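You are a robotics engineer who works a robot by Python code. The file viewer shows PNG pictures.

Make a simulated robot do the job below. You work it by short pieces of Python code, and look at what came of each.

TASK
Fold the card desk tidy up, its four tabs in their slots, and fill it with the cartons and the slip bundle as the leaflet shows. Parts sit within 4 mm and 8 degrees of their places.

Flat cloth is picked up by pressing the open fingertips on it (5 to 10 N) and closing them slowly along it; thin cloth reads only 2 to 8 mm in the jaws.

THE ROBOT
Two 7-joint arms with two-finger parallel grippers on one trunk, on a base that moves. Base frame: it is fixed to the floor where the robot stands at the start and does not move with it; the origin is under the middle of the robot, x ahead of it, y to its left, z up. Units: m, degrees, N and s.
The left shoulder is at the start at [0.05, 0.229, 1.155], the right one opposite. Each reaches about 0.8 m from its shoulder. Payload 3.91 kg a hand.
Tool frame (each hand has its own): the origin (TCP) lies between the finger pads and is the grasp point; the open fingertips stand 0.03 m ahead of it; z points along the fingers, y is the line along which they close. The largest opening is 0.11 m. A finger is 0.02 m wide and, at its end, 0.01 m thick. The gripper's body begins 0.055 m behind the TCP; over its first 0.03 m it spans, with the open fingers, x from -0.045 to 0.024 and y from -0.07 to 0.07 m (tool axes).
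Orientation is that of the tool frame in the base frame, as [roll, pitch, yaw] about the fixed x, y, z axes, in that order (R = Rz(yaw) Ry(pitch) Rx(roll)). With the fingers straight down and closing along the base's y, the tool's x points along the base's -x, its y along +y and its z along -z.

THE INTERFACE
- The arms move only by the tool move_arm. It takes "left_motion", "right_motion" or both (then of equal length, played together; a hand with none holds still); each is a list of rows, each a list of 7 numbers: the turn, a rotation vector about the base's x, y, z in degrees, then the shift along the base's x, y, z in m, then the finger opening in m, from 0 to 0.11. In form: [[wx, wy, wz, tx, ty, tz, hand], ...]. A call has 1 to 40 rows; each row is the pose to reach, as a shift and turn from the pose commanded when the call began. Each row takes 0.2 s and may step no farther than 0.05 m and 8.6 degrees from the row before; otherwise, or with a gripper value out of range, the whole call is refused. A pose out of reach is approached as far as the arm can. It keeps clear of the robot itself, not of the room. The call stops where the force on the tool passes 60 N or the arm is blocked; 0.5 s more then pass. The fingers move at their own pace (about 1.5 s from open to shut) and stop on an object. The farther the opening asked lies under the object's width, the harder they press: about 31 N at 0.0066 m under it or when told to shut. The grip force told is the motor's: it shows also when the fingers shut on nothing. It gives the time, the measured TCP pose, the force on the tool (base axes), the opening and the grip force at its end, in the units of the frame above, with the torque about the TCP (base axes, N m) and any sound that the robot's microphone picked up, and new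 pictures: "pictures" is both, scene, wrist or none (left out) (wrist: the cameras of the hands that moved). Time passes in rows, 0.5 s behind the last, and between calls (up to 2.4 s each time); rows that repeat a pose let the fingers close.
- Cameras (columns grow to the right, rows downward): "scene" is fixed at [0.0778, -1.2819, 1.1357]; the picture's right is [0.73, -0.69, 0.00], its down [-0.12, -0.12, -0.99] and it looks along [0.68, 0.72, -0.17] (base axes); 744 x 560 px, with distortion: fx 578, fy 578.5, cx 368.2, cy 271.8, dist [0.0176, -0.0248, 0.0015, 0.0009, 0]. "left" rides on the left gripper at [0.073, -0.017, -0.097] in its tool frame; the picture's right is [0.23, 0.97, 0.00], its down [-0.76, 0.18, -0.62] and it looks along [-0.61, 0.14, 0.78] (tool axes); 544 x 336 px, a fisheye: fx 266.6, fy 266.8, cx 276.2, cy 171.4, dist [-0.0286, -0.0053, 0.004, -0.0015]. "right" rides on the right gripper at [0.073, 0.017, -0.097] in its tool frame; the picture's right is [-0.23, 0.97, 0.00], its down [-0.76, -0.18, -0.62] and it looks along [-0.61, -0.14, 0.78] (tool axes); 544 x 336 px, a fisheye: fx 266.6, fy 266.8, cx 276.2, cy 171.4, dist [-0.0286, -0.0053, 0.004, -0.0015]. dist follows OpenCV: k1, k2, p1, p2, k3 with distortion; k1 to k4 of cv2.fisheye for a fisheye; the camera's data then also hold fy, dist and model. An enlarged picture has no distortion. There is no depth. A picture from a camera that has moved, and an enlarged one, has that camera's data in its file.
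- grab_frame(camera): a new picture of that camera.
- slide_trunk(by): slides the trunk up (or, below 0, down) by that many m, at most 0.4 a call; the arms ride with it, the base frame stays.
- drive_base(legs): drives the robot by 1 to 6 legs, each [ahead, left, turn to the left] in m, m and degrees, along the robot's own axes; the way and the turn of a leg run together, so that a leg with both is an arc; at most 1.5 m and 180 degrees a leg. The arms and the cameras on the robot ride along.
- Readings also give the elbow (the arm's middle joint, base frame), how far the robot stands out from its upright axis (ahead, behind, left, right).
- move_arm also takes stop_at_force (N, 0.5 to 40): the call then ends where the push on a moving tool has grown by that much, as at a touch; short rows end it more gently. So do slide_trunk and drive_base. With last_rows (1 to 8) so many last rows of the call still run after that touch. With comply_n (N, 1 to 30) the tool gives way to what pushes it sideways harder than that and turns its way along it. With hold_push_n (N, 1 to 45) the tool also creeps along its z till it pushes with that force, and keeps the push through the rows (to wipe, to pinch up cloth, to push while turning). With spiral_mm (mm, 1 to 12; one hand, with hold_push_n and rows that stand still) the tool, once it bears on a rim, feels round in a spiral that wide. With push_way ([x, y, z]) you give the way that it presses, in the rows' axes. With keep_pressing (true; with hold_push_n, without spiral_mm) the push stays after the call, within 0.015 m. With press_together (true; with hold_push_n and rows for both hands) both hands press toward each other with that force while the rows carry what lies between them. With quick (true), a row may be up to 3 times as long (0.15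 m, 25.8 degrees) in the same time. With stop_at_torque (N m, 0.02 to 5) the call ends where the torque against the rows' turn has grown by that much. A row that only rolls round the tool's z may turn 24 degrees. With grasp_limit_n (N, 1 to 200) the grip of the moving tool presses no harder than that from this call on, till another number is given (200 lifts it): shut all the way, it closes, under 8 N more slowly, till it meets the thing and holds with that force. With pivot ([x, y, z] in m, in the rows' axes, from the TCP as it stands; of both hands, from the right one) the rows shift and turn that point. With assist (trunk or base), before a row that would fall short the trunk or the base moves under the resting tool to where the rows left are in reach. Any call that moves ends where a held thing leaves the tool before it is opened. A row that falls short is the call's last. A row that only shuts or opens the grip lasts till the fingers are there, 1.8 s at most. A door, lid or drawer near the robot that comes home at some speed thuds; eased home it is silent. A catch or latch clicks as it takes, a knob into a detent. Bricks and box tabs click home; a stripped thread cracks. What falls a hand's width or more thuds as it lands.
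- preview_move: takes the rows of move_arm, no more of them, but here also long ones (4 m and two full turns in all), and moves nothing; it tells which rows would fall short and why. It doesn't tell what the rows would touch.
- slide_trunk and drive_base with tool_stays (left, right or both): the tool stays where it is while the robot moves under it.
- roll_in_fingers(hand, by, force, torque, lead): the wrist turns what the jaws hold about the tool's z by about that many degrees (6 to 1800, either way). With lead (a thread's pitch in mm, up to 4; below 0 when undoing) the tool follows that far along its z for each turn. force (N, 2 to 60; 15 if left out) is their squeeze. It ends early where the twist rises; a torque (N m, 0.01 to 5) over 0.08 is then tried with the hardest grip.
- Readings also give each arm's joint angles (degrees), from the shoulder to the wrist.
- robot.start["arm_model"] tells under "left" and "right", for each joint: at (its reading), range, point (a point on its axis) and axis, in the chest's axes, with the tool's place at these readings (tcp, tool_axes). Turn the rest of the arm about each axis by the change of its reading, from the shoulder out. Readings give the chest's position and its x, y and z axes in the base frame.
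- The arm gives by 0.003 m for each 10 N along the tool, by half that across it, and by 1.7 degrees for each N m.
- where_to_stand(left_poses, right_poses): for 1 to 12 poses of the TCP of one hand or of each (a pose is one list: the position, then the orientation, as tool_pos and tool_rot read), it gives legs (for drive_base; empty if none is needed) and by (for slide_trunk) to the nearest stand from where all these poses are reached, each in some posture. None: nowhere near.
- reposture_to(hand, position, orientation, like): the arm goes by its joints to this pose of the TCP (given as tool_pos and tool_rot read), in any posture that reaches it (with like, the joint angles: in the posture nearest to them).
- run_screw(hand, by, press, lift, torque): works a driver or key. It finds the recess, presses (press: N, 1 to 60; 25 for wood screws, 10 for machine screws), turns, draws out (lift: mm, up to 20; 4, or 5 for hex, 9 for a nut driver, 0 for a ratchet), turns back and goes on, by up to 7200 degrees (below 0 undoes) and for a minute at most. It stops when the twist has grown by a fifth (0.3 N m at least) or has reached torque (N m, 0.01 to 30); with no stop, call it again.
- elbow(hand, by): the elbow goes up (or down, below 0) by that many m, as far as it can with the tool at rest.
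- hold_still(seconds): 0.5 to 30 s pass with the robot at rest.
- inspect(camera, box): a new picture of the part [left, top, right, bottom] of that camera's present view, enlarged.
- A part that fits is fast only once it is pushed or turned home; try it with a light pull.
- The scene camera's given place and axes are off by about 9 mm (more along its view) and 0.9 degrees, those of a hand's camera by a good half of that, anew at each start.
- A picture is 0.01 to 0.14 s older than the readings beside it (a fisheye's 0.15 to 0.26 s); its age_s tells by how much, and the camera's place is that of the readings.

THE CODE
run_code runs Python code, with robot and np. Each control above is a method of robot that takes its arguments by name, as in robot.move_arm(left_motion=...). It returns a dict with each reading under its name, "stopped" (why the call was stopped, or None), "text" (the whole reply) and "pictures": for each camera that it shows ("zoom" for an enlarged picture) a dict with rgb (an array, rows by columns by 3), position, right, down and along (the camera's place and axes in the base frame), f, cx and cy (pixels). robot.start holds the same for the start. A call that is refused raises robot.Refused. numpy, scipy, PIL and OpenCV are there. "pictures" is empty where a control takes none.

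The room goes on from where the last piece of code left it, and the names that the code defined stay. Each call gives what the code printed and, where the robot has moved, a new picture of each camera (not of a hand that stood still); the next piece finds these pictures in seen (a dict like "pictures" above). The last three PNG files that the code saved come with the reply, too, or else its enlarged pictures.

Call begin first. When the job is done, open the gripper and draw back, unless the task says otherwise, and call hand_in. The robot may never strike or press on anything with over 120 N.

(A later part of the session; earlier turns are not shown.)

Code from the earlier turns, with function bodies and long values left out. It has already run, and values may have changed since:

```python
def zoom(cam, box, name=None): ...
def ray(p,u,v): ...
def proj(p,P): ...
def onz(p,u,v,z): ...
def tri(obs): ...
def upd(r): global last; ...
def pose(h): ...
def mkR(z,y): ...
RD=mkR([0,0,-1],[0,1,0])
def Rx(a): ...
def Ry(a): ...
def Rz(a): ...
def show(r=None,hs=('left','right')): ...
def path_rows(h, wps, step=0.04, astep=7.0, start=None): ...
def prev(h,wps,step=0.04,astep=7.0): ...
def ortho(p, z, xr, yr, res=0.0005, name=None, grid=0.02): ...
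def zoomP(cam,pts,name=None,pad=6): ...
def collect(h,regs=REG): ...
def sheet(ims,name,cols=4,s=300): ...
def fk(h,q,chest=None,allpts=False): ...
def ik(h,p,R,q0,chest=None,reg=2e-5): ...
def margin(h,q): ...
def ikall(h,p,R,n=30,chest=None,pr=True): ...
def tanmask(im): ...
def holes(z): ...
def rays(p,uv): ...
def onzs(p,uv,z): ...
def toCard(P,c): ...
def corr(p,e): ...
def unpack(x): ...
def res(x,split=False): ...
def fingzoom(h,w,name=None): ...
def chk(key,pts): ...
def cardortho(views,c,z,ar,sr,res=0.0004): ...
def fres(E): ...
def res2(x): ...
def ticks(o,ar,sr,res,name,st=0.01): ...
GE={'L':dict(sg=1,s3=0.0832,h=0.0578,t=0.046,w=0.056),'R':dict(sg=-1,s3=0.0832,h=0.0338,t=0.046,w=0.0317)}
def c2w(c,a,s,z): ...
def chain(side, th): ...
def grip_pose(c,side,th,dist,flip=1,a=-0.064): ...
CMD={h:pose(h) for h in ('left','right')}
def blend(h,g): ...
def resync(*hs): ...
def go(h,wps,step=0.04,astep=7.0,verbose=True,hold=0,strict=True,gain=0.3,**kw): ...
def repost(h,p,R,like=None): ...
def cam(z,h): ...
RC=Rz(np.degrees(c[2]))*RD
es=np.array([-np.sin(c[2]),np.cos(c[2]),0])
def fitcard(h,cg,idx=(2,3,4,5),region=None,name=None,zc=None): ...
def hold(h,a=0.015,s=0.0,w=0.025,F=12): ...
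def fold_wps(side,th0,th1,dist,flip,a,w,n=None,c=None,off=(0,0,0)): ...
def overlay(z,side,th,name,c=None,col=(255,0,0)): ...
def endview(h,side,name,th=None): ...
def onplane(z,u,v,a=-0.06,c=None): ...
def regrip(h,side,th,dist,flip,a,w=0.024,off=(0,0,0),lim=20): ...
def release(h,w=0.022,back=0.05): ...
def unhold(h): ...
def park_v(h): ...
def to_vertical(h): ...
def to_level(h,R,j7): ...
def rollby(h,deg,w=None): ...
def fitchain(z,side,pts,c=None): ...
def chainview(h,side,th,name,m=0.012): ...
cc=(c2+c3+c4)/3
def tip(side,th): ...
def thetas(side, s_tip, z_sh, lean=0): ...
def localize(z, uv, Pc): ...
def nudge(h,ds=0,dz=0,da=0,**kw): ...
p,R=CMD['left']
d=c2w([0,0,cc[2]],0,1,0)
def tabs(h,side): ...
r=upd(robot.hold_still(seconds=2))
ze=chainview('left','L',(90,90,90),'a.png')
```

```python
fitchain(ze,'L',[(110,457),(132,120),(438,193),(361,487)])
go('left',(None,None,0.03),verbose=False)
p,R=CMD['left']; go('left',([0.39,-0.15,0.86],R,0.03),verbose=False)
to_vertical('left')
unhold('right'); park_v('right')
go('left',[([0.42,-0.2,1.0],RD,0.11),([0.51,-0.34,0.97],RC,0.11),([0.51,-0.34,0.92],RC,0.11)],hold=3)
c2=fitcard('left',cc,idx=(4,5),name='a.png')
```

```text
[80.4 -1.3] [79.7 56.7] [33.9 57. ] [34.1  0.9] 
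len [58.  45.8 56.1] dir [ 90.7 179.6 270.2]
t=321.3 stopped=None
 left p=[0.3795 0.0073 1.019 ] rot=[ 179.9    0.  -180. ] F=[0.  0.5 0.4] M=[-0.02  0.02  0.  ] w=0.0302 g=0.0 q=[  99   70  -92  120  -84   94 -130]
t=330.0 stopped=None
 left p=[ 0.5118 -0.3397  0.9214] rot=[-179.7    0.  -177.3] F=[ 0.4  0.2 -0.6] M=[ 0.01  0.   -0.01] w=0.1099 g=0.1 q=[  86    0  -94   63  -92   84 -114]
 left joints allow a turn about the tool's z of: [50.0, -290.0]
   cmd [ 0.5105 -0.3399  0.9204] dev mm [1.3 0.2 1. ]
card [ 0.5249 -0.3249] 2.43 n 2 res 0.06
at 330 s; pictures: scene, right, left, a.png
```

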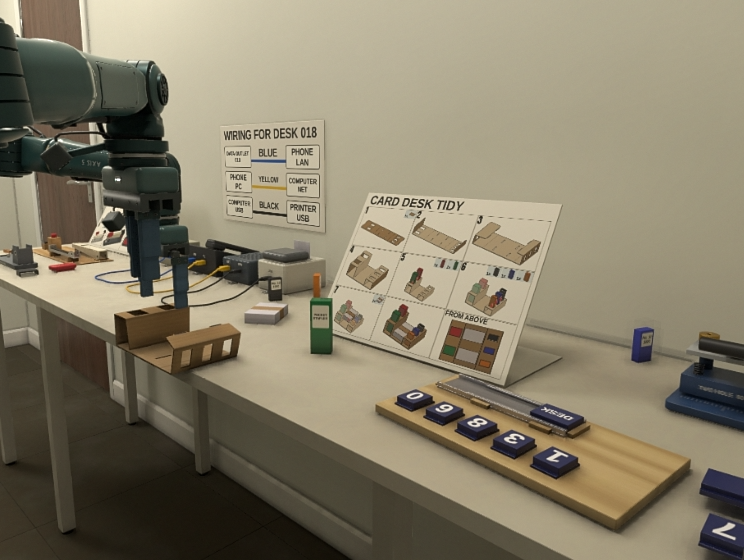

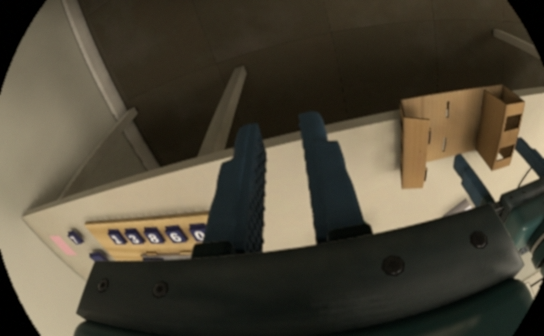

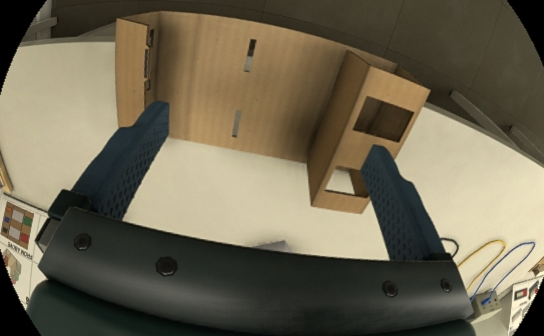

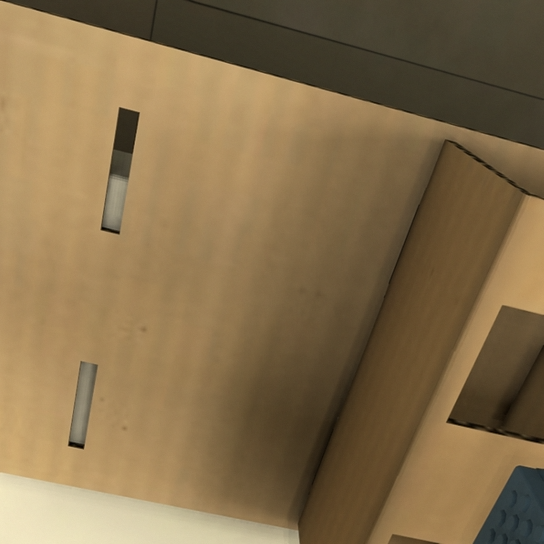

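```python
go('left',([0.52,-0.35,0.915],RC,0.11),hold=3,verbose=False); c3=fitcard('left',cc,idx=(4,5),name='a.png')
cc=(c2+c3+cc)/3; print(cc,np.degrees(cc[2]))
go('left',(c2w(cc,0.015,0.010,0.92),RC,0.002),hold=2,verbose=False)
go('left',(None,None,0.002),hold=1,verbose=False)
hold('left',s=0.010,w=0.002)
pR,RR=grip_pose(cc,'R',(0,72,88),0.0175,-1,a=-0.115)
to_level('right',RR,40)
go('right',[(pR+[-0.01,0,0.02],RR,0.09),(pR,RR,0.09)],hold=4)
ze=chainview('right','R',(0,72,88),'a.png')
```

```text
card [ 0.5251 -0.3244] 2.19 n 2 res 0.28
[ 0.5249 -0.3244  0.0365  0.8027] 2.090345956865372
t=339.1 stopped=None
 left p=[ 0.5405 -0.3139  0.8317] rot=[ 179.8   -0.1 -178. ] F=[-2.6  1.  11.8] M=[ 0.09  0.04 -0.02] w=0.0000 g=24.3 q=[  77   -2  -98   49  -95   76 -125]
 left joints allow a turn about the tool's z of: [40.0, -300.0]
   cmd [ 0.5405 -0.3139  0.8317] dev mm [0. 0. 0.]
[ 15.  65. -75. 128. -68. -70.  43.] 1.6931810257369894e-06
t=344.0 stopped=None
 right p=[ 0.3802 -0.5335  0.8991] rot=[-90.1  19.9 -87.7] F=[-0.1 -0.4 -0.1] M=[-0.01  0.02  0.02] w=0.0199 g=0.0 q=[ 11  65 -72 128 -68 -69  43]
t=345.7 stopped=None
 right p=[ 0.4143 -0.4421  0.8511] rot=[-89.8  20.  -88.2] F=[-0.7  0.  -0.4] M=[0.01 0.02 0.  ] w=0.0899 g=0.0 q=[ 15  43 -74 113 -69 -69  34]
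 right joints allow a turn about the tool's z of: [140.0, -240.0]
   cmd [ 0.4142 -0.4429  0.8511] dev mm [0.1 0.8 0. ]
model px [[460.0, 349.0], [395.0, 201.0], [146.0, 269.0], [182.0, 406.0]]
at 346 s; pictures: scene, right, left, a.png
```

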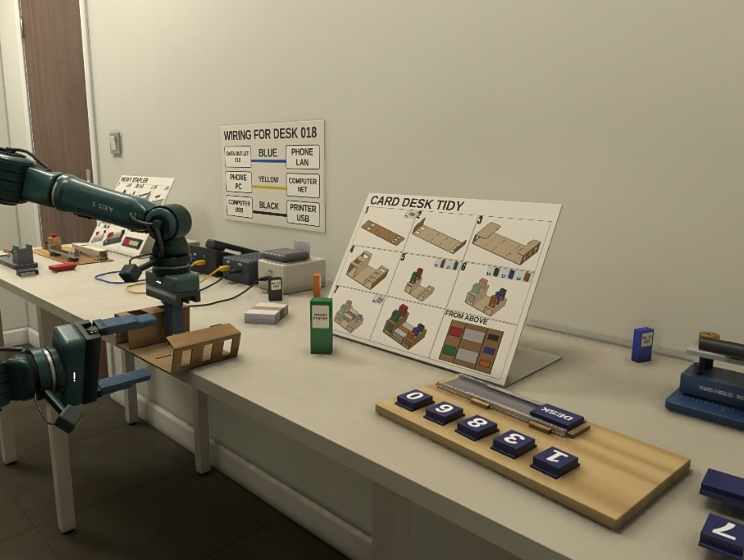

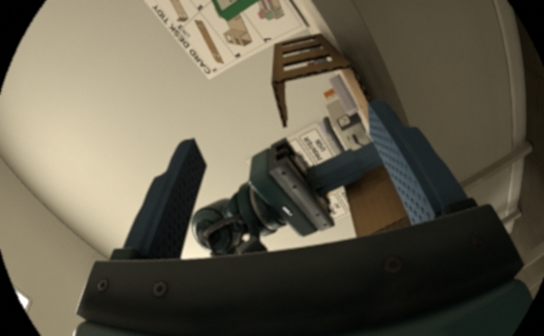

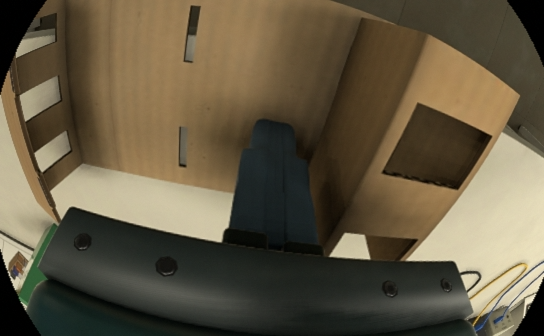

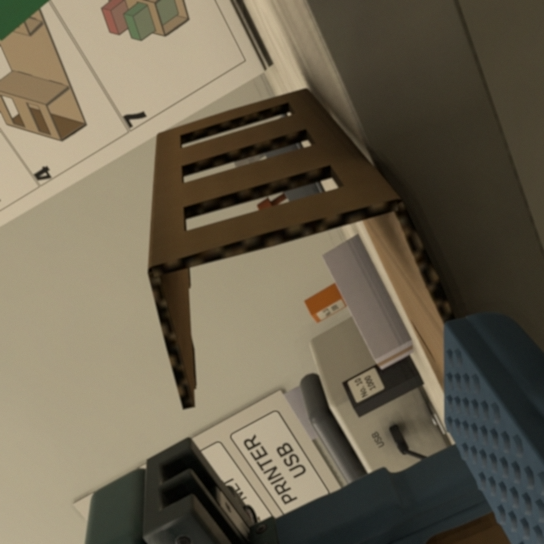

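```python
fitchain(ze,'R',[(398,206),(155,271),(188,407)])
go('right',(None,None,0.02),hold=2,verbose=False)
D=0.0175; Aa=-0.068
offR=c2w([0,0,cc[2]],0,0.0005,-0.001)
regrip('right','R',(0,72,88),D,-1,Aa,w=0.018,off=offR)
for th in ((60,66,89),(100,52,91),(113,45,91)): print(tip('R',th))
go('right',fold_wps('R',(0,72,88),(60,66,89),D,-1,Aa,0.0),hold=3,gain=0)
go('right',fold_wps('R',(60,66,89),(100,52,91),D,-1,Aa,0.0),hold=3,gain=0)
zoom('scene',[130,300,240,385],'a.png');
```

```text
[-115.9   -0.2] [-130.    42.6] [-100.6   53.6] 
len [45.1 31.4] dir [ 71.8 159.5]
t=354.0 stopped=None
 right p=[ 0.4615 -0.4396  0.8521] rot=[-90.1  20.2 -88.2] F=[ 0.2 -0.8  2. ] M=[-0.04 -0.03  0.05] w=0.0019 g=19.6 q=[ 20  40 -72 107 -64 -64  34]
 right joints allow a turn about the tool's z of: [150.0, -240.0]
   cmd [ 0.461  -0.4412  0.8501] dev mm [0.5 1.6 2. ]
[-44.3916  44.9113 -73.0619  66.4864]
[-20.8254  22.197  -36.7151  54.8822]
[-14.8     14.1697 -27.3428  48.345 ]
t=357.7 stopped=None
 right p=[ 0.4593 -0.3866  0.859 ] rot=[-90.  -34.8 -88.3] F=[ 0.2 -3.1 -4.4] M=[ 0.08  0.01 -0.14] w=0.0019 g=19.5 q=[ 28  32 -81 106 -60 -73 -24]
 right joints allow a turn about the tool's z of: [210.0, -190.0]
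   cmd [ 0.4591 -0.3855  0.8577] dev mm [ 0.2 -1.1  1.3]
t=360.4 stopped=None
 right p=[ 0.4575 -0.3564  0.8427] rot=[-89.2 -63.1 -89.5] F=[-1.3 -5.5 -3.8] M=[ 0.12  0.01 -0.23] w=0.0019 g=19.0 q=[ 31  27 -87 100 -60 -78 -50]
 right joints allow a turn about the tool's z of: [230.0, -160.0]
   cmd [ 0.458  -0.3556  0.8406] dev mm [-0.5 -0.8  2.1]
at 360 s; pictures: scene, right, a.png
```

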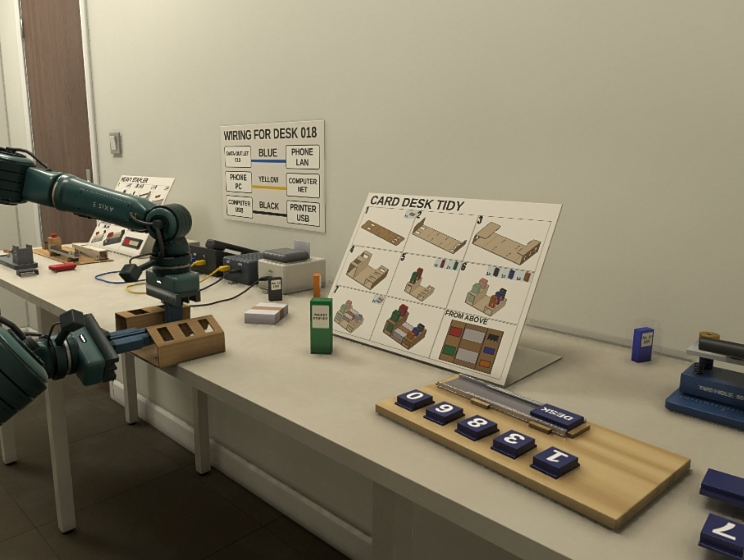

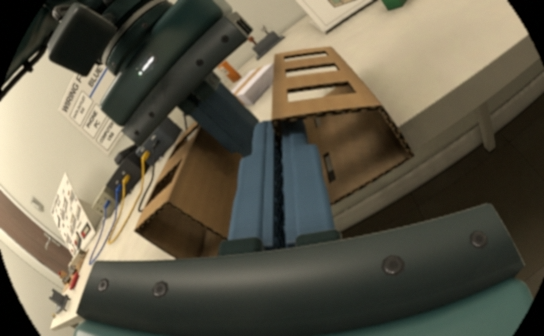

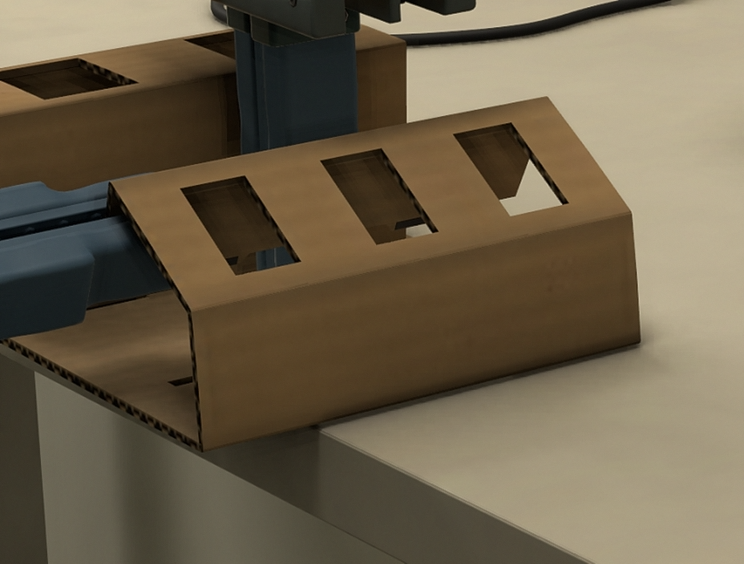

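```python
r=upd(robot.hold_still(seconds=1)); show(r)
ze=chainview('right','R',(100,52,91),'a.png',m=0.02)
zl_=zoom('left',[60,0,400,230],'b.png')
```

```text
t=361.4 stopped=None
 left p=[ 0.5415 -0.3125  0.8324] rot=[ 179.5    0.1 -177.9] F=[-1.3  3.8 12.3] M=[ 0.12  0.06 -0.03] w=0.0000 g=24.0 q=[  77   -2  -98   49  -95   76 -125]
 right p=[ 0.4577 -0.3563  0.8427] rot=[-89.1 -63.1 -89.4] F=[-0.9 -6.5 -3.2] M=[ 0.13 -0.02 -0.22] w=0.0019 g=19.3 q=[ 31  27 -87 100 -60 -77 -50]
model px [[416.0, 366.0], [344.0, 294.0], [164.0, 330.0], [187.0, 412.0]]
at 361 s; pictures: scene, a.png, b.png
```

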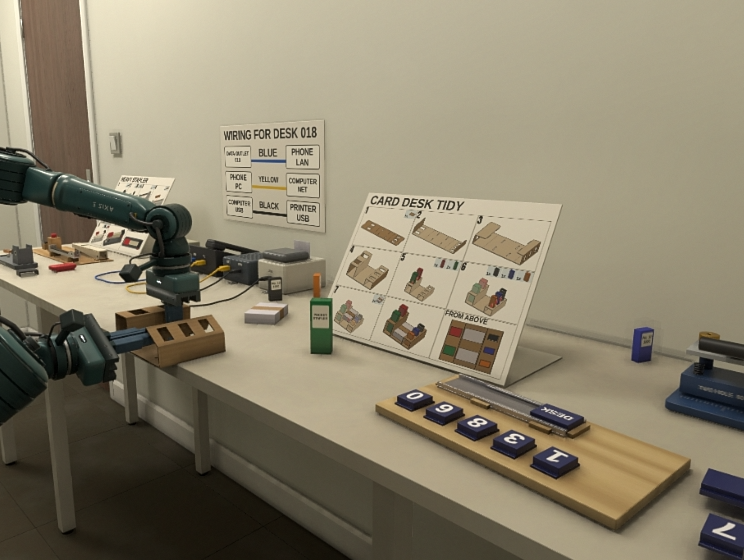

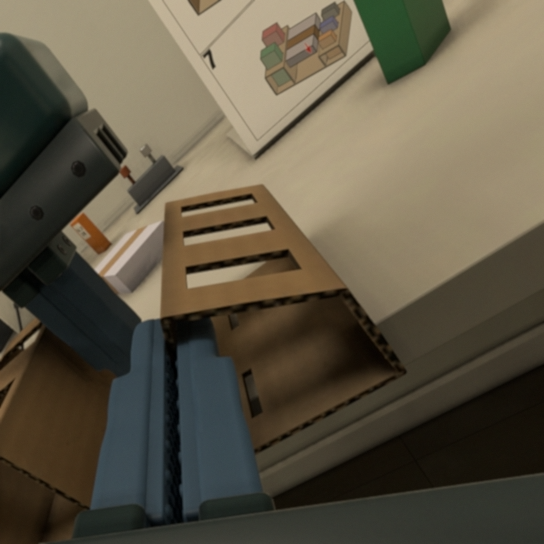

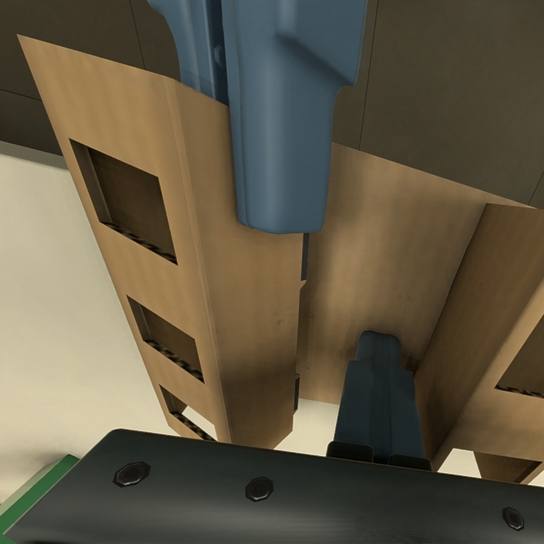

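```python
fitchain(ze,'R',[(403,372),(343,291),(167,322),(187,412)])
p,R=CMD['left']
r=go('left',[(p,None,None)]*6,hold_push_n=24,keep_pressing=True)
show()
print(np.degrees((pose('right')[1]*CMD['right'][1].inv()).as_rotvec()))
```

```text
[-79.7   0.4] [-77.4  34.2] [-38.8  56. ] [-22.4  26.8] 
len [33.9 44.3 33.5] dir [ 93.8 150.6 240.7]
t=362.8 stopped=None
 left p=[ 0.5416 -0.3125  0.832 ] rot=[ 179.4    0.1 -177.9] F=[-3.2  6.4 24.2] M=[ 0.15  0.11 -0.09] w=0.0000 g=24.4 q=[  77   -2  -98   49  -95   76 -125]
 left joints allow a turn about the tool's z of: [40.0, -300.0]
   cmd [ 0.5416 -0.3125  0.832 ] dev mm [0. 0. 0.]
t=362.8 stopped=None
 left p=[ 0.5416 -0.3125  0.832 ] rot=[ 179.4    0.1 -177.9] F=[-3.2  6.4 24.2] M=[ 0.15  0.11 -0.09] w=0.0000 g=24.4 q=[  77   -2  -98   49  -95   76 -125]
 right p=[ 0.4576 -0.3564  0.843 ] rot=[-88.8 -63.2 -89.8] F=[-0.3 -6.1 -4.2] M=[ 0.16 -0.05 -0.24] w=0.0019 g=18.9 q=[ 31  26 -87 100 -60 -77 -50]
 left joints allow a turn about the tool's z of: [40.0, -300.0]
[-0.1891 -0.5468 -0.8202]
at 363 s; pictures: scene
```

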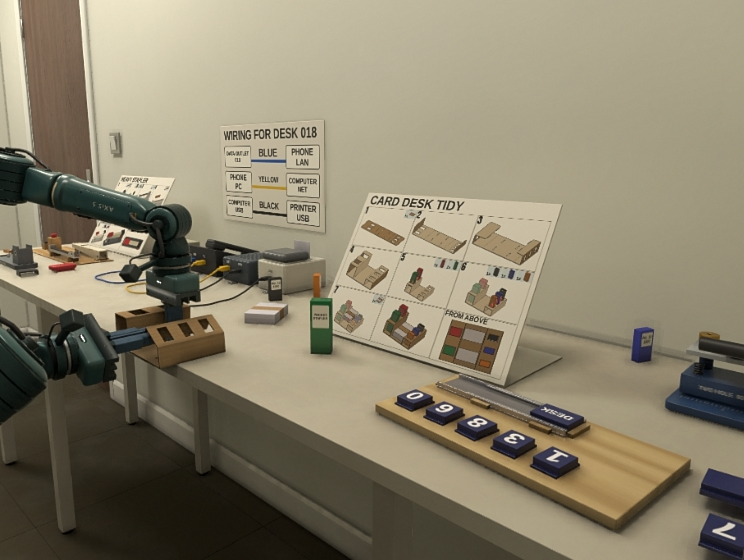

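```python
def relfold(h,side,th0,th1,n=None,**kw):
    p0,R0=grip_pose(cc,side,th0,D,-1,Aa); pc,Rc=CMD[h]
    w=[(p-p0+pc,R*R0.inv()*Rc,0.0) for p,R,_ in fold_wps(side,th0,th1,D,-1,Aa,0.0,n=n)]
    return go(h,w,hold=3,gain=0,**kw)
r=relfold('right','R',(94,57,90),(114,47,91),n=10)
ze=chainview('right','R',(114,47,91),'a.png',m=0.016)
show()
```

```text
t=365.5 stopped=None
 right p=[ 0.458  -0.3465  0.8307] rot=[-88.5 -74.  -90.3] F=[-0.3 -5.7 -3.2] M=[ 0.14  0.   -0.22] w=0.0019 g=19.2 q=[ 32  24 -88  96 -60 -78 -59]
 right joints allow a turn about the tool's z of: [240.0, -150.0]
   cmd [ 0.4576 -0.344   0.8291] dev mm [ 0.4 -2.5  1.6]
model px [[453.0, 351.0], [363.0, 271.0], [150.0, 308.0], [174.0, 407.0]]
t=365.5 stopped=None
 left p=[ 0.5416 -0.3125  0.832 ] rot=[ 179.4    0.1 -177.9] F=[-2.4  6.2 23.5] M=[ 0.19  0.12 -0.08] w=0.0000 g=23.9 q=[  77   -2  -98   49  -95   76 -125]
 right p=[ 0.458  -0.3465  0.8307] rot=[-88.5 -74.  -90.3] F=[-0.3 -5.7 -3.2] M=[ 0.14  0.   -0.22] w=0.0019 g=19.2 q=[ 32  24 -88  96 -60 -78 -59]
 right joints allow a turn about the tool's z of: [240.0, -150.0]
at 366 s; pictures: scene, right, a.png
```

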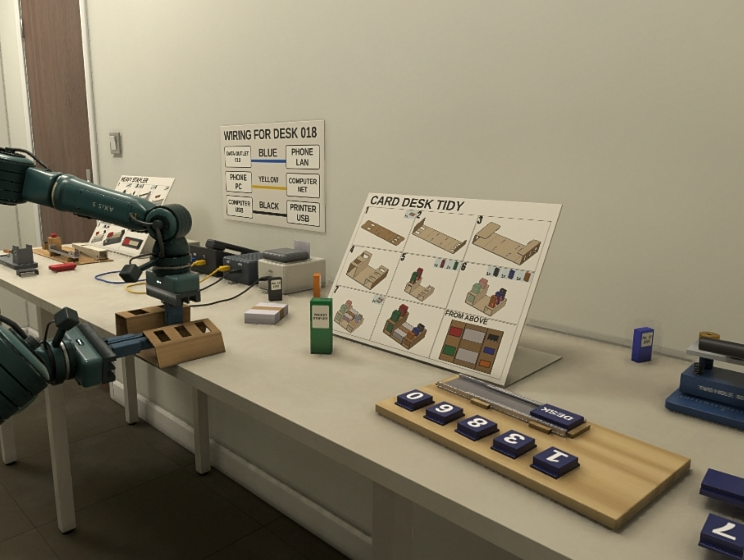

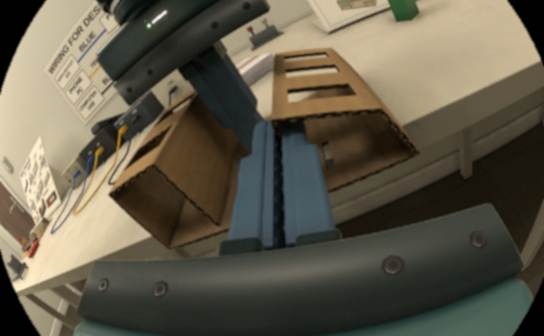

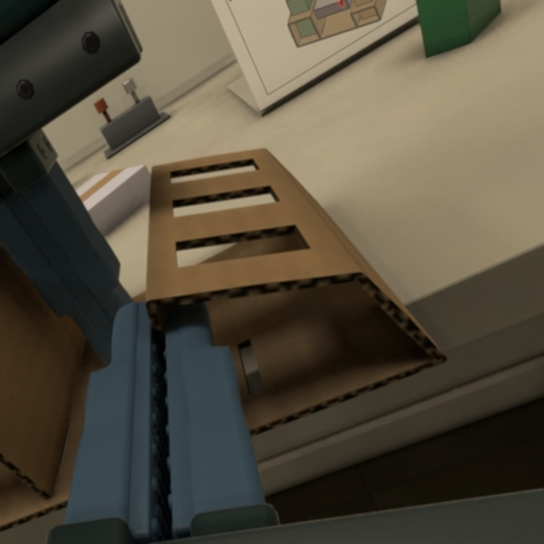

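```python
fitchain(ze,'R',[(440,357),(360,277),(151,305),(174,407)])
thH=thetas('R',0.0372,0.009); print(thH)
mid=np.array([100,62,95]); print(tip('R',mid))
sh_=c2w([0,0,cc[2]],0,0.001,-0.001)
go('right',fold_wps('R',(114,47,91),mid,D,-1,Aa,0.0,n=5,off=sh_+es*0.002)+fold_wps('R',mid,thH,D,-1,Aa,0.0,n=5,off=sh_),hold=3,gain=0)
zt=tabs('left','R')
zs_=zoom('scene',[140,320,220,380],'b.png');
```

```text
[-80.2  -0.4] [-68.6  29.9] [-26.5  46.3] [-16.3  15.7] 
len [32.4 45.2 32.3] dir [110.9 158.7 251.5]
[90.8833 80.4847 98.632 ]
[-25.7088  11.8983 -33.5821  47.5013]
t=368.2 stopped=None
 right p=[ 0.4584 -0.3616  0.8244] rot=[ -12.   -89.6 -166.4] F=[1.7 3.2 0.1] M=[-0.02  0.03 -0.04] w=0.0019 g=19.8 q=[ 34  27 -92  96 -59 -79 -72]
 right joints allow a turn about the tool's z of: [250.0, -130.0]
   cmd [ 0.4583 -0.363   0.8235] dev mm [0.1 1.4 0.9]
at 368 s; pictures: scene, right, a.png, b.png
```

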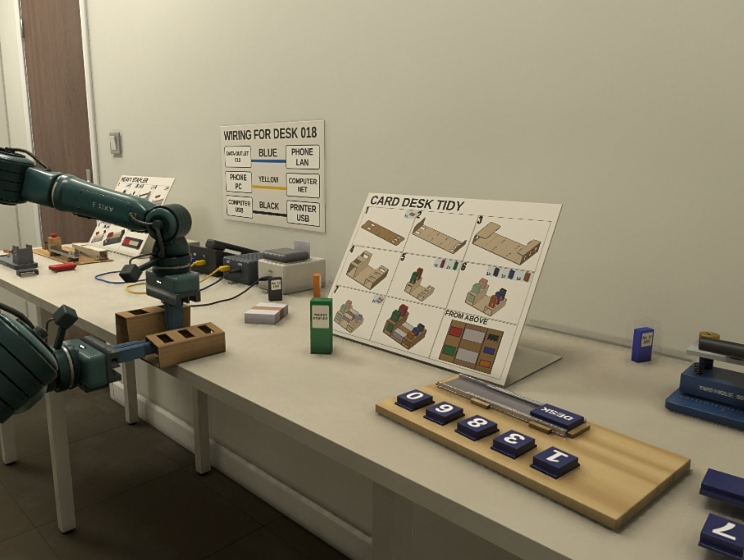

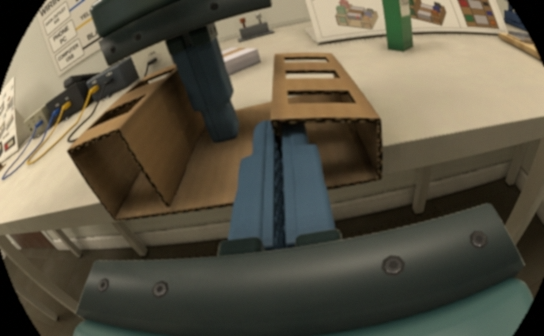

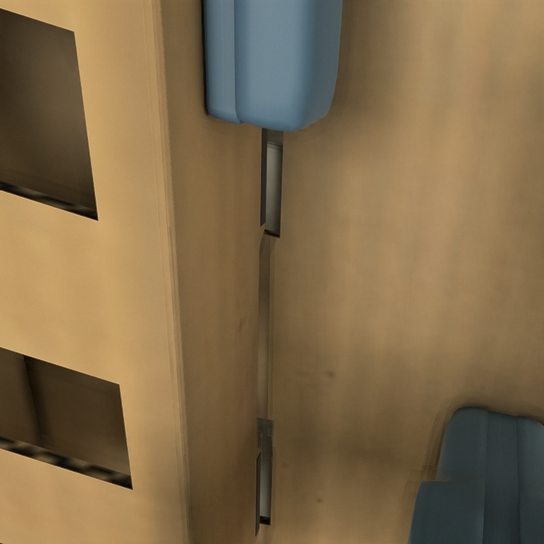

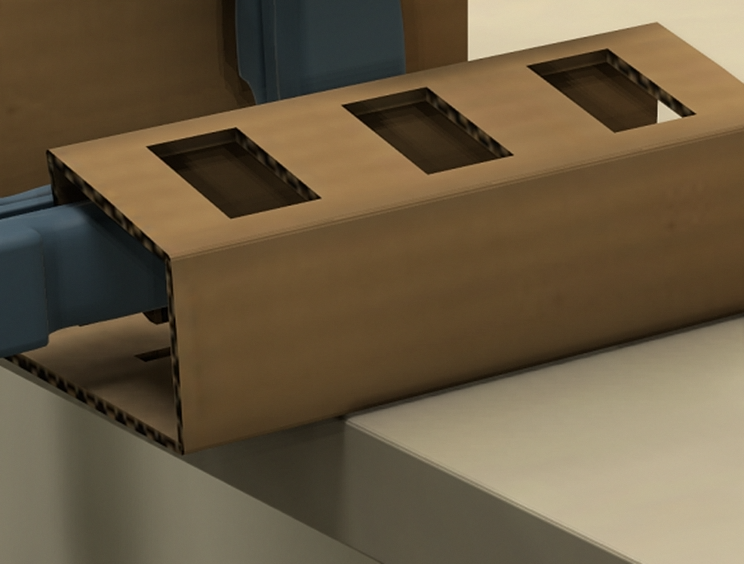

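```python
r=nudge('right',0.0002,-0.0045,step=0.0005,hold=2,stop_at_force=4)
zt=tabs('left','R')
zs_=zoom('scene',[140,320,220,380],'b.png');
```

```text
t=370.8 stopped=None
 right p=[ 0.4587 -0.3627  0.8205] rot=[  -2.4  -89.5 -175.9] F=[1.6 1.7 1.5] M=[-0.05  0.1  -0.01] w=0.0019 g=19.4 q=[ 34  26 -92  96 -59 -79 -71]
 right joints allow a turn about the tool's z of: [250.0, -130.0]
   cmd [ 0.4583 -0.3628  0.819 ] dev mm [0.4 0.1 1.5]
at 371 s; pictures: scene, right, a.png, b.png
```

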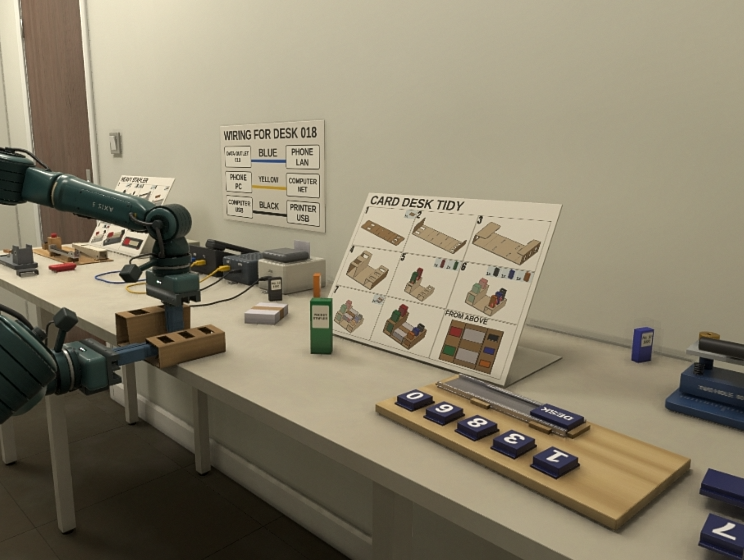

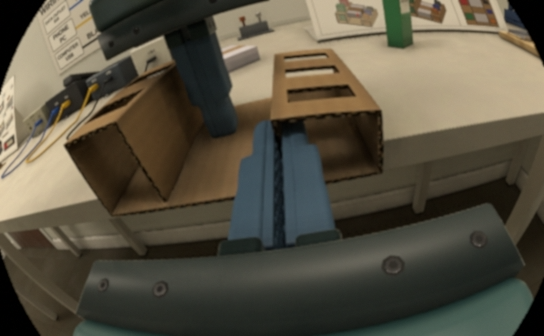

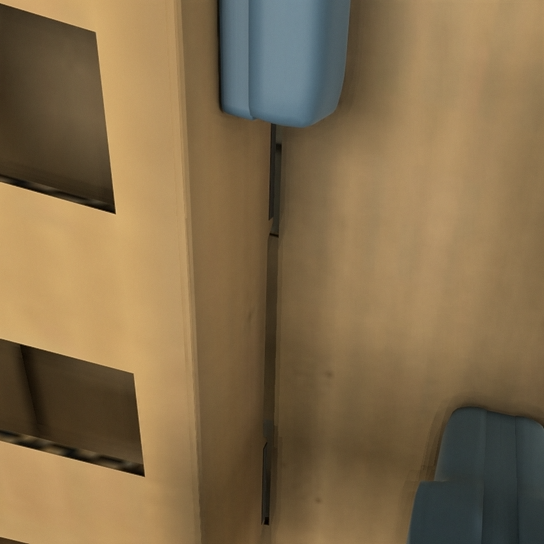

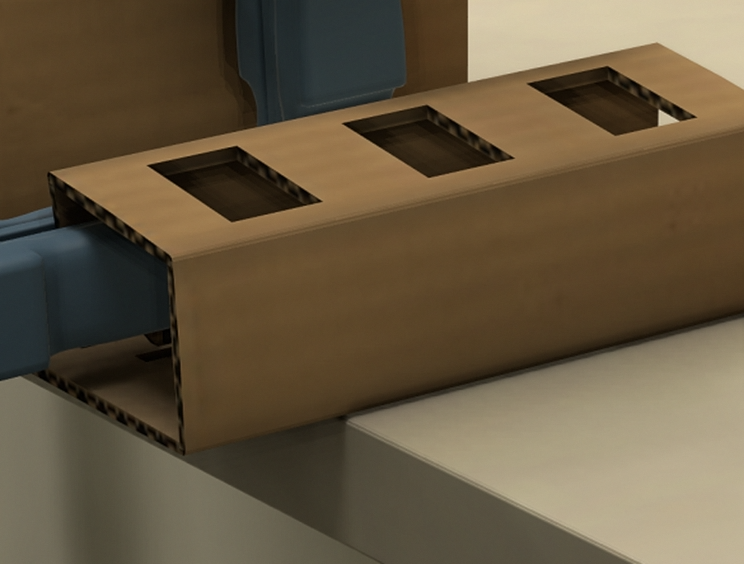

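```python
r=nudge('right',0.0,-0.008,step=0.0004,hold=2,stop_at_force=15)
zt=tabs('left','R')
zs_=zoom('scene',[140,320,220,380],'b.png');
```

```text
t=375.6 stopped=None
 right p=[ 0.458  -0.3605  0.817 ] rot=[ 17.9 -89.2 163.7] F=[0.2 0.9 9.4] M=[-0.24  0.09 -0.07] w=0.0021 g=19.2 q=[ 34  26 -92  94 -60 -79 -70]
 right joints allow a turn about the tool's z of: [250.0, -130.0] | heard: click, click
   cmd [ 0.4583 -0.3628  0.811 ] dev mm [-0.3  2.3  6. ]
at 376 s; pictures: scene, right, a.png, b.png
```

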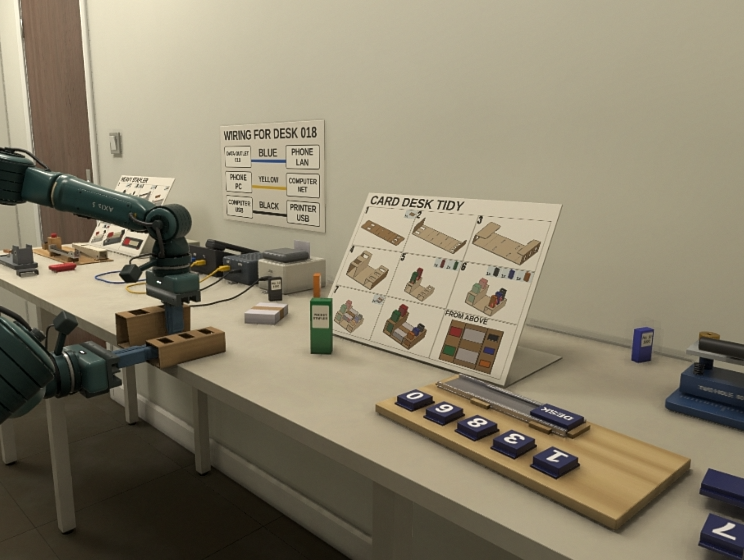

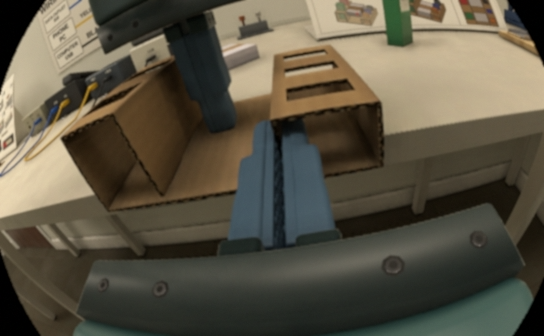

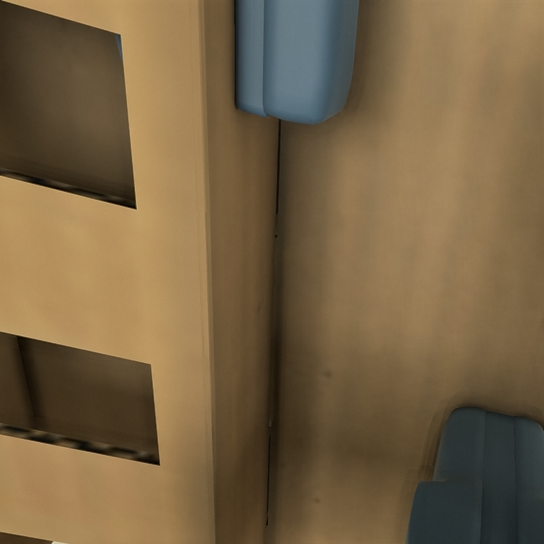

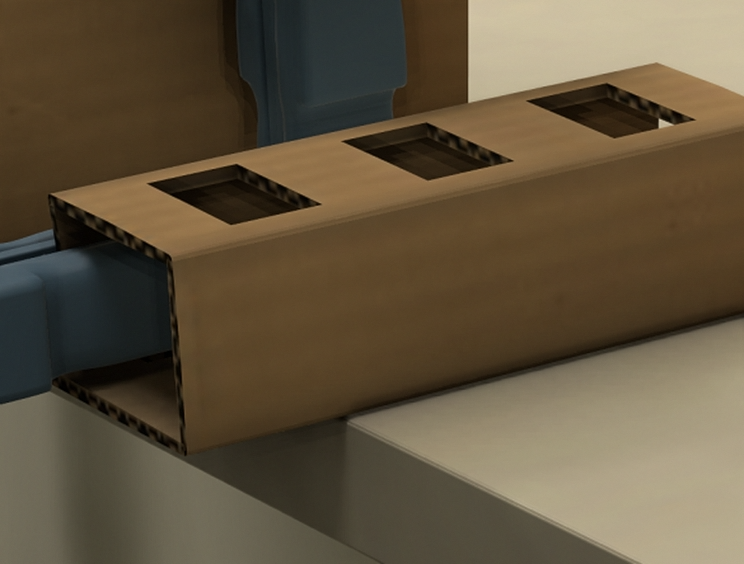

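```python
r=nudge('right',0.001,0.005,step=0.0005,hold=2)
r=nudge('right',0.0,0.003,step=0.0003,hold=3,stop_at_force=3.5)
zt=tabs('left','R')
release('right',w=0.014)
resync('right')
go('right',(None,None,0.10),hold=2,verbose=False)
r=upd(robot.hold_still(seconds=2)); show(r)
ze=chainview('right','R',(90,90,90),'b.png')
```

```text
t=378.3 stopped=None
 right p=[ 0.4581 -0.3607  0.8174] rot=[  8.8 -89.4 173. ] F=[-0.2  0.4  0. ] M=[-0.14 -0.07 -0.07] w=0.0021 g=19.5 q=[ 34  26 -92  94 -60 -79 -70]
 right joints allow a turn about the tool's z of: [250.0, -130.0]
   cmd [ 0.4583 -0.3618  0.816 ] dev mm [-0.2  1.1  1.4]
t=379.9 stopped=stopped in row 5 (right hand): the force on the tool changed by as much as was asked; the commanded pose now lies on the row's line, as far along as the tool got
 right p=[ 0.4593 -0.3619  0.8193] rot=[ -19.1  -89.3 -159.4] F=[-1.  -2.1  0.8] M=[ 0.02  0.09 -0.08] w=0.0021 g=19.8 q=[ 34  26 -92  95 -60 -79 -71]
 right joints allow a turn about the tool's z of: [250.0, -130.0] | stopped in row 5 (right hand): the force on the tool changed by as much as was asked; the commanded pose now lies on the row's line, as far along as the tool got
   cmd [ 0.4593 -0.3619  0.8193] dev mm [0. 0. 0.]
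t=387.5 stopped=None
 left p=[ 0.5414 -0.3141  0.8331] rot=[ 179.7    0.2 -177.6] F=[-1.8  5.3 25.4] M=[0.15 0.12 0.  ] w=0.0000 g=23.8 q=[  77   -3  -98   48  -95   76 -125]
 right p=[ 0.4079 -0.3638  0.8171] rot=[ 33.3 -89.5 148.7] F=[-0.9 -0.8  0. ] M=[0.06 0.   0.02] w=0.0994 g=0.0 q=[ 29  28 -94 101 -64 -83 -73]
model px [[473.0, 367.0], [467.0, 133.0], [119.0, 214.0], [164.0, 407.0]]
at 388 s; pictures: scene, right, a.png, b.png
```

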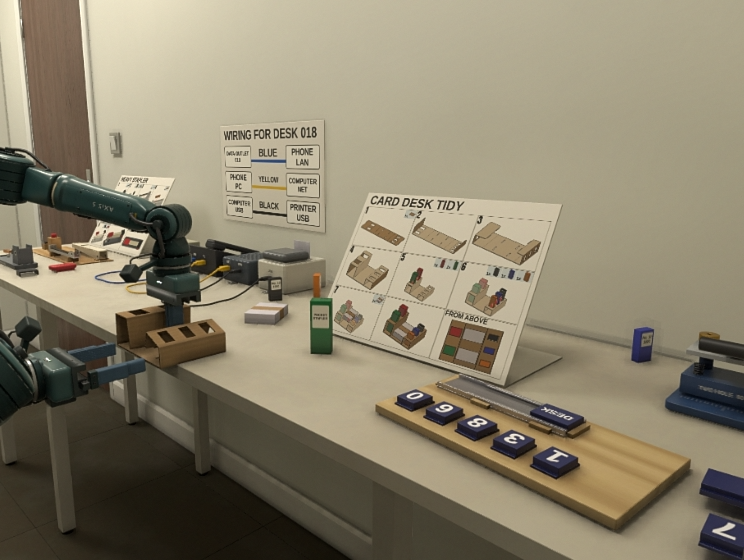

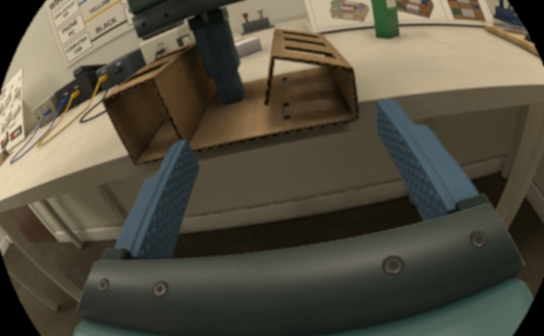

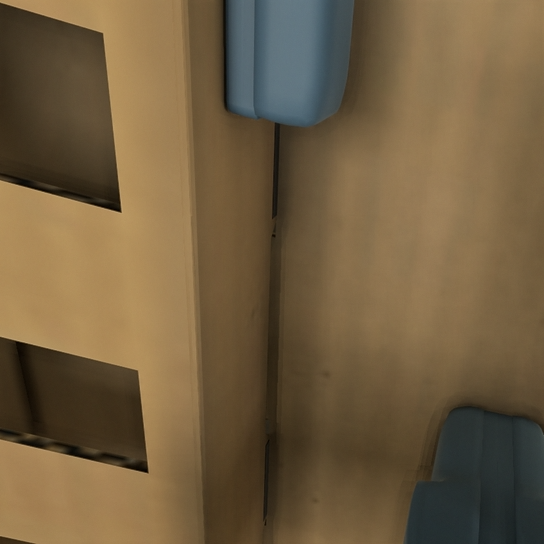

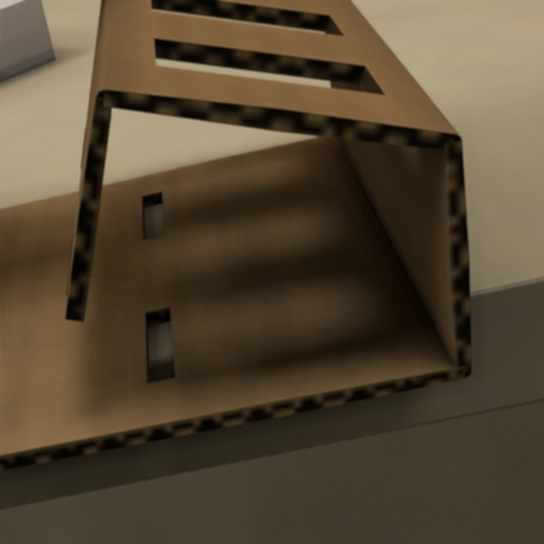

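```python
fitchain(ze,'R',[(462,372),(454,140),(104,97),(75,320)])
zz=chainview('right','L',(90,90,90),'a.png')
print(r['text'])
```

```text
[-81.6  -0.5] [-81.6  33.3] [-38.7  48.6] [-27.3  19.2] 
len [33.9 45.5 31.6] dir [ 90.  160.4 248.9]
model px [[281.0, 470.0], [96.0, 227.0], [321.0, 169.0], [468.0, 418.0]]
time: 387.5
left_tool_pos: [0.5414, -0.3141, 0.8331]
left_tool_rot: [179.7, 0.2, -177.6]
left_ft_force: [-1.8, 5.3, 25.4]
left_mean force: [-2.0, 4.86, 24.91]
left_still pressing with: 24
left_moment: [0.15, 0.12, 0.0]
left_gripper_width: 0.0
left_grasp_force: 23.8
left_joint angles: [77.1, -2.6, -98.1, 48.5, -95.1, 76.1, -125.1]
left_elbow: [0.3491, -0.0948, 1.0954]
right_tool_pos: [0.4079, -0.3638, 0.8171]
right_tool_rot: [33.3, -89.5, 148.7]
right_ft_force: [-0.9, -0.8, 0.0]
right_mean force: [0.01, 0.0, 0.18]
right_moment: [0.06, 0.0, 0.02]
right_gripper_width: 0.0994
right_grasp_force: 0.0
right_joint angles: [29.0, 28.3, -94.0, 100.8, -63.9, -83.3, -73.0]
right_elbow: [0.1841, -0.6467, 0.9213]
trunk travel left (down, up): [-0.388, 0.115]
robot x, y, heading: [-0.0033, -0.2947, 0.3]
stands out: [0.589, 0.295, 0.295, 0.416]
chest position: [-0.0027, -0.2913, 1.169]
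chest axes: [[1.0, 0.0, 0.0024], [0.0, 1.0, -0.0005], [-0.0024, 0.0005, 1.0]]
at 388 s; pictures: a.png
```

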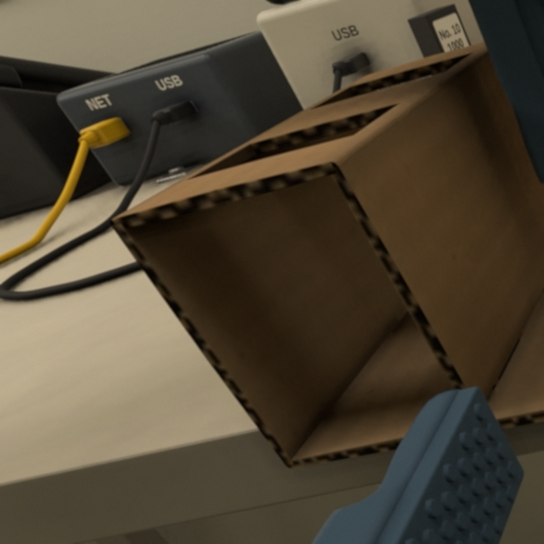

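```python
cc[:2]+=es[:2]*0.0016
go('right',(None,None,0.016),hold=2,verbose=False)
regrip('right','R',(90,70.4,88.5),D,-1,Aa,w=0.014,off=np.array([0,0,-0.001]))
thH=thetas('R',0.0372,0.009)
go('right',fold_wps('R',(90,70.4,88.5),thH,D,-1,Aa,0.0,n=8,off=np.array([0,0,-0.001])),hold=3,gain=0)
r=nudge('right',0.0,-0.002,step=0.0005,hold=2,stop_at_force=4)
zt=tabs('left','R')
zs_=zoom('scene',[140,320,220,380],'b.png');
```

```text
t=396.8 stopped=None
 right p=[ 0.4598 -0.3582  0.8338] rot=[-89.5 -69.2 -88.4] F=[ 2.1  1.3 -0.1] M=[ 0.    0.13 -0.09] w=0.0020 g=19.7 q=[ 31  27 -88  98 -60 -76 -54]
 right joints allow a turn about the tool's z of: [230.0, -150.0]
   cmd [ 0.4586 -0.3588  0.8333] dev mm [1.2 0.6 0.5]
t=399.1 stopped=None
 right p=[ 0.459  -0.3639  0.823 ] rot=[112.9 -89.8  68.9] F=[ 1.6 -2.5  0.5] M=[ 0.06  0.07 -0.09] w=0.0020 g=19.1 q=[ 34  27 -92  96 -59 -78 -72]
 right joints allow a turn about the tool's z of: [250.0, -130.0]
   cmd [ 0.4583 -0.3624  0.8235] dev mm [ 0.7 -1.5 -0.5]
t=400.7 stopped=None
 right p=[ 0.4595 -0.3631  0.8196] rot=[117.2 -89.9  64.6] F=[ 1.  -2.4  0.2] M=[ 0.06  0.08 -0.18] w=0.0020 g=19.2 q=[ 34  27 -92  96 -59 -78 -72]
 right joints allow a turn about the tool's z of: [250.0, -130.0]
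   cmd [ 0.4583 -0.3624  0.8215] dev mm [ 1.2 -0.7 -1.9]
at 401 s; pictures: scene, right, a.png, b.png
```

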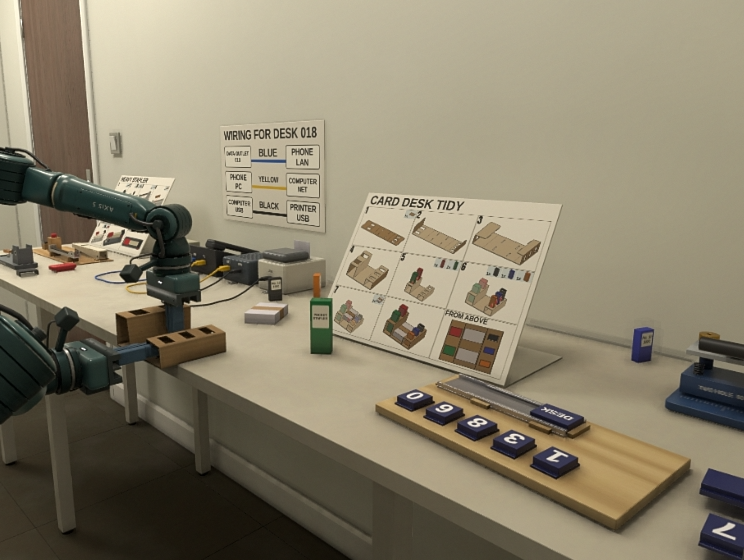

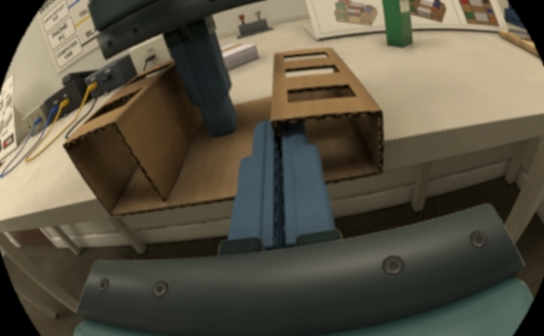

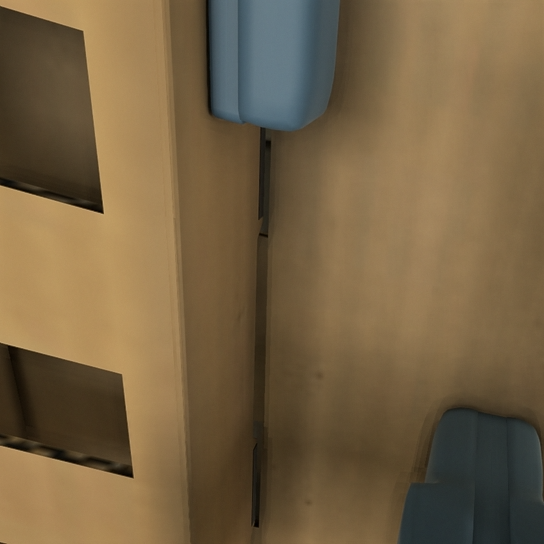

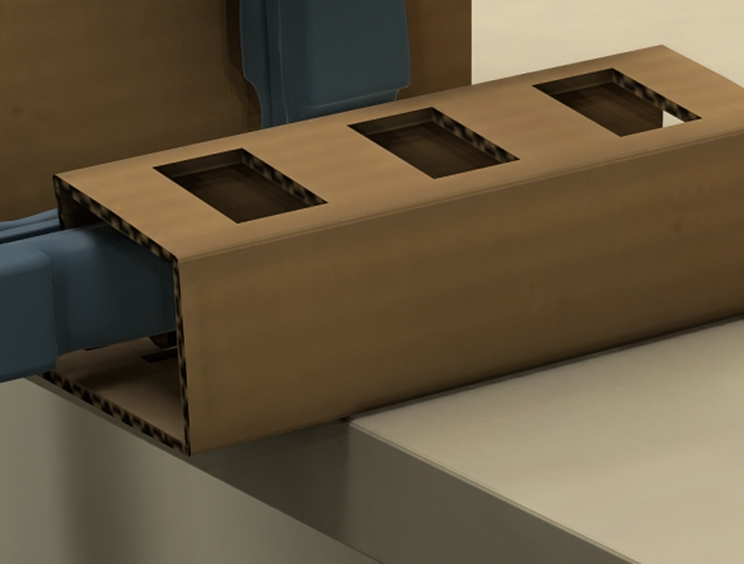

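```python
r=nudge('right',0.0001,-0.0085,step=0.0004,hold=2,stop_at_force=15)
zt=tabs('left','R')
if 'click' in r['text']:
    go('right',(None,None,0.014),hold=2,gain=0)
    nudge('right',0,0.003,hold=1)
    release('right',w=0.014)
    resync('right')
    go('right',(None,None,0.10),hold=2,verbose=False)
    r=upd(robot.hold_still(seconds=3)); show(r)
    ze=chainview('right','R',(90,90,90),'b.png')
```

```text
t=405.7 stopped=None
 right p=[ 0.4588 -0.3629  0.8172] rot=[ 54.4 -89.4 127.4] F=[-0.4 -0.9 10.5] M=[-0.22  0.11 -0.15] w=0.0024 g=19.5 q=[ 33  26 -92  94 -60 -78 -71]
 right joints allow a turn about the tool's z of: [250.0, -130.0] | heard: click, click
   cmd [ 0.4583 -0.3623  0.813 ] dev mm [ 0.5 -0.6  4.2]
t=407.1 stopped=None
 right p=[ 0.4589 -0.3625  0.8167] rot=[ 73.6 -89.5 108.1] F=[0.4 0.3 0.8] M=[0.03 0.01 0.03] w=0.0140 g=0.1 q=[ 33  26 -92  94 -60 -78 -71]
 right joints allow a turn about the tool's z of: [250.0, -130.0]
   cmd [ 0.4583 -0.3623  0.813 ] dev mm [ 0.6 -0.2  3.7]
t=408.3 stopped=None
 right p=[ 0.4596 -0.3629  0.8155] rot=[114.8 -89.8  67.3] F=[ 1.   0.2 -0.7] M=[-0.02  0.04  0.03] w=0.0140 g=0.0 q=[ 33  26 -92  95 -59 -78 -71]
 right joints allow a turn about the tool's z of: [250.0, -130.0]
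   cmd [ 0.4583 -0.3623  0.816 ] dev mm [ 1.3 -0.6 -0.5]
t=415.4 stopped=None
 left p=[ 0.5424 -0.3141  0.832 ] rot=[ 179.8    0.3 -177.7] F=[-1.6  3.4 24.6] M=[ 0.08  0.09 -0.02] w=0.0000 g=23.9 q=[  77   -3  -98   48  -95   76 -125]
 right p=[ 0.4076 -0.3639  0.8156] rot=[ 23.7 -89.7 158.3] F=[ 0.1 -0.7 -0.5] M=[-0.01  0.01  0.04] w=0.0996 g=0.1 q=[ 29  28 -94 101 -64 -83 -73]
model px [[471.0, 366.0], [462.0, 133.0], [119.0, 215.0], [168.0, 408.0]]
at 415 s; pictures: scene, right, a.png, b.png
```

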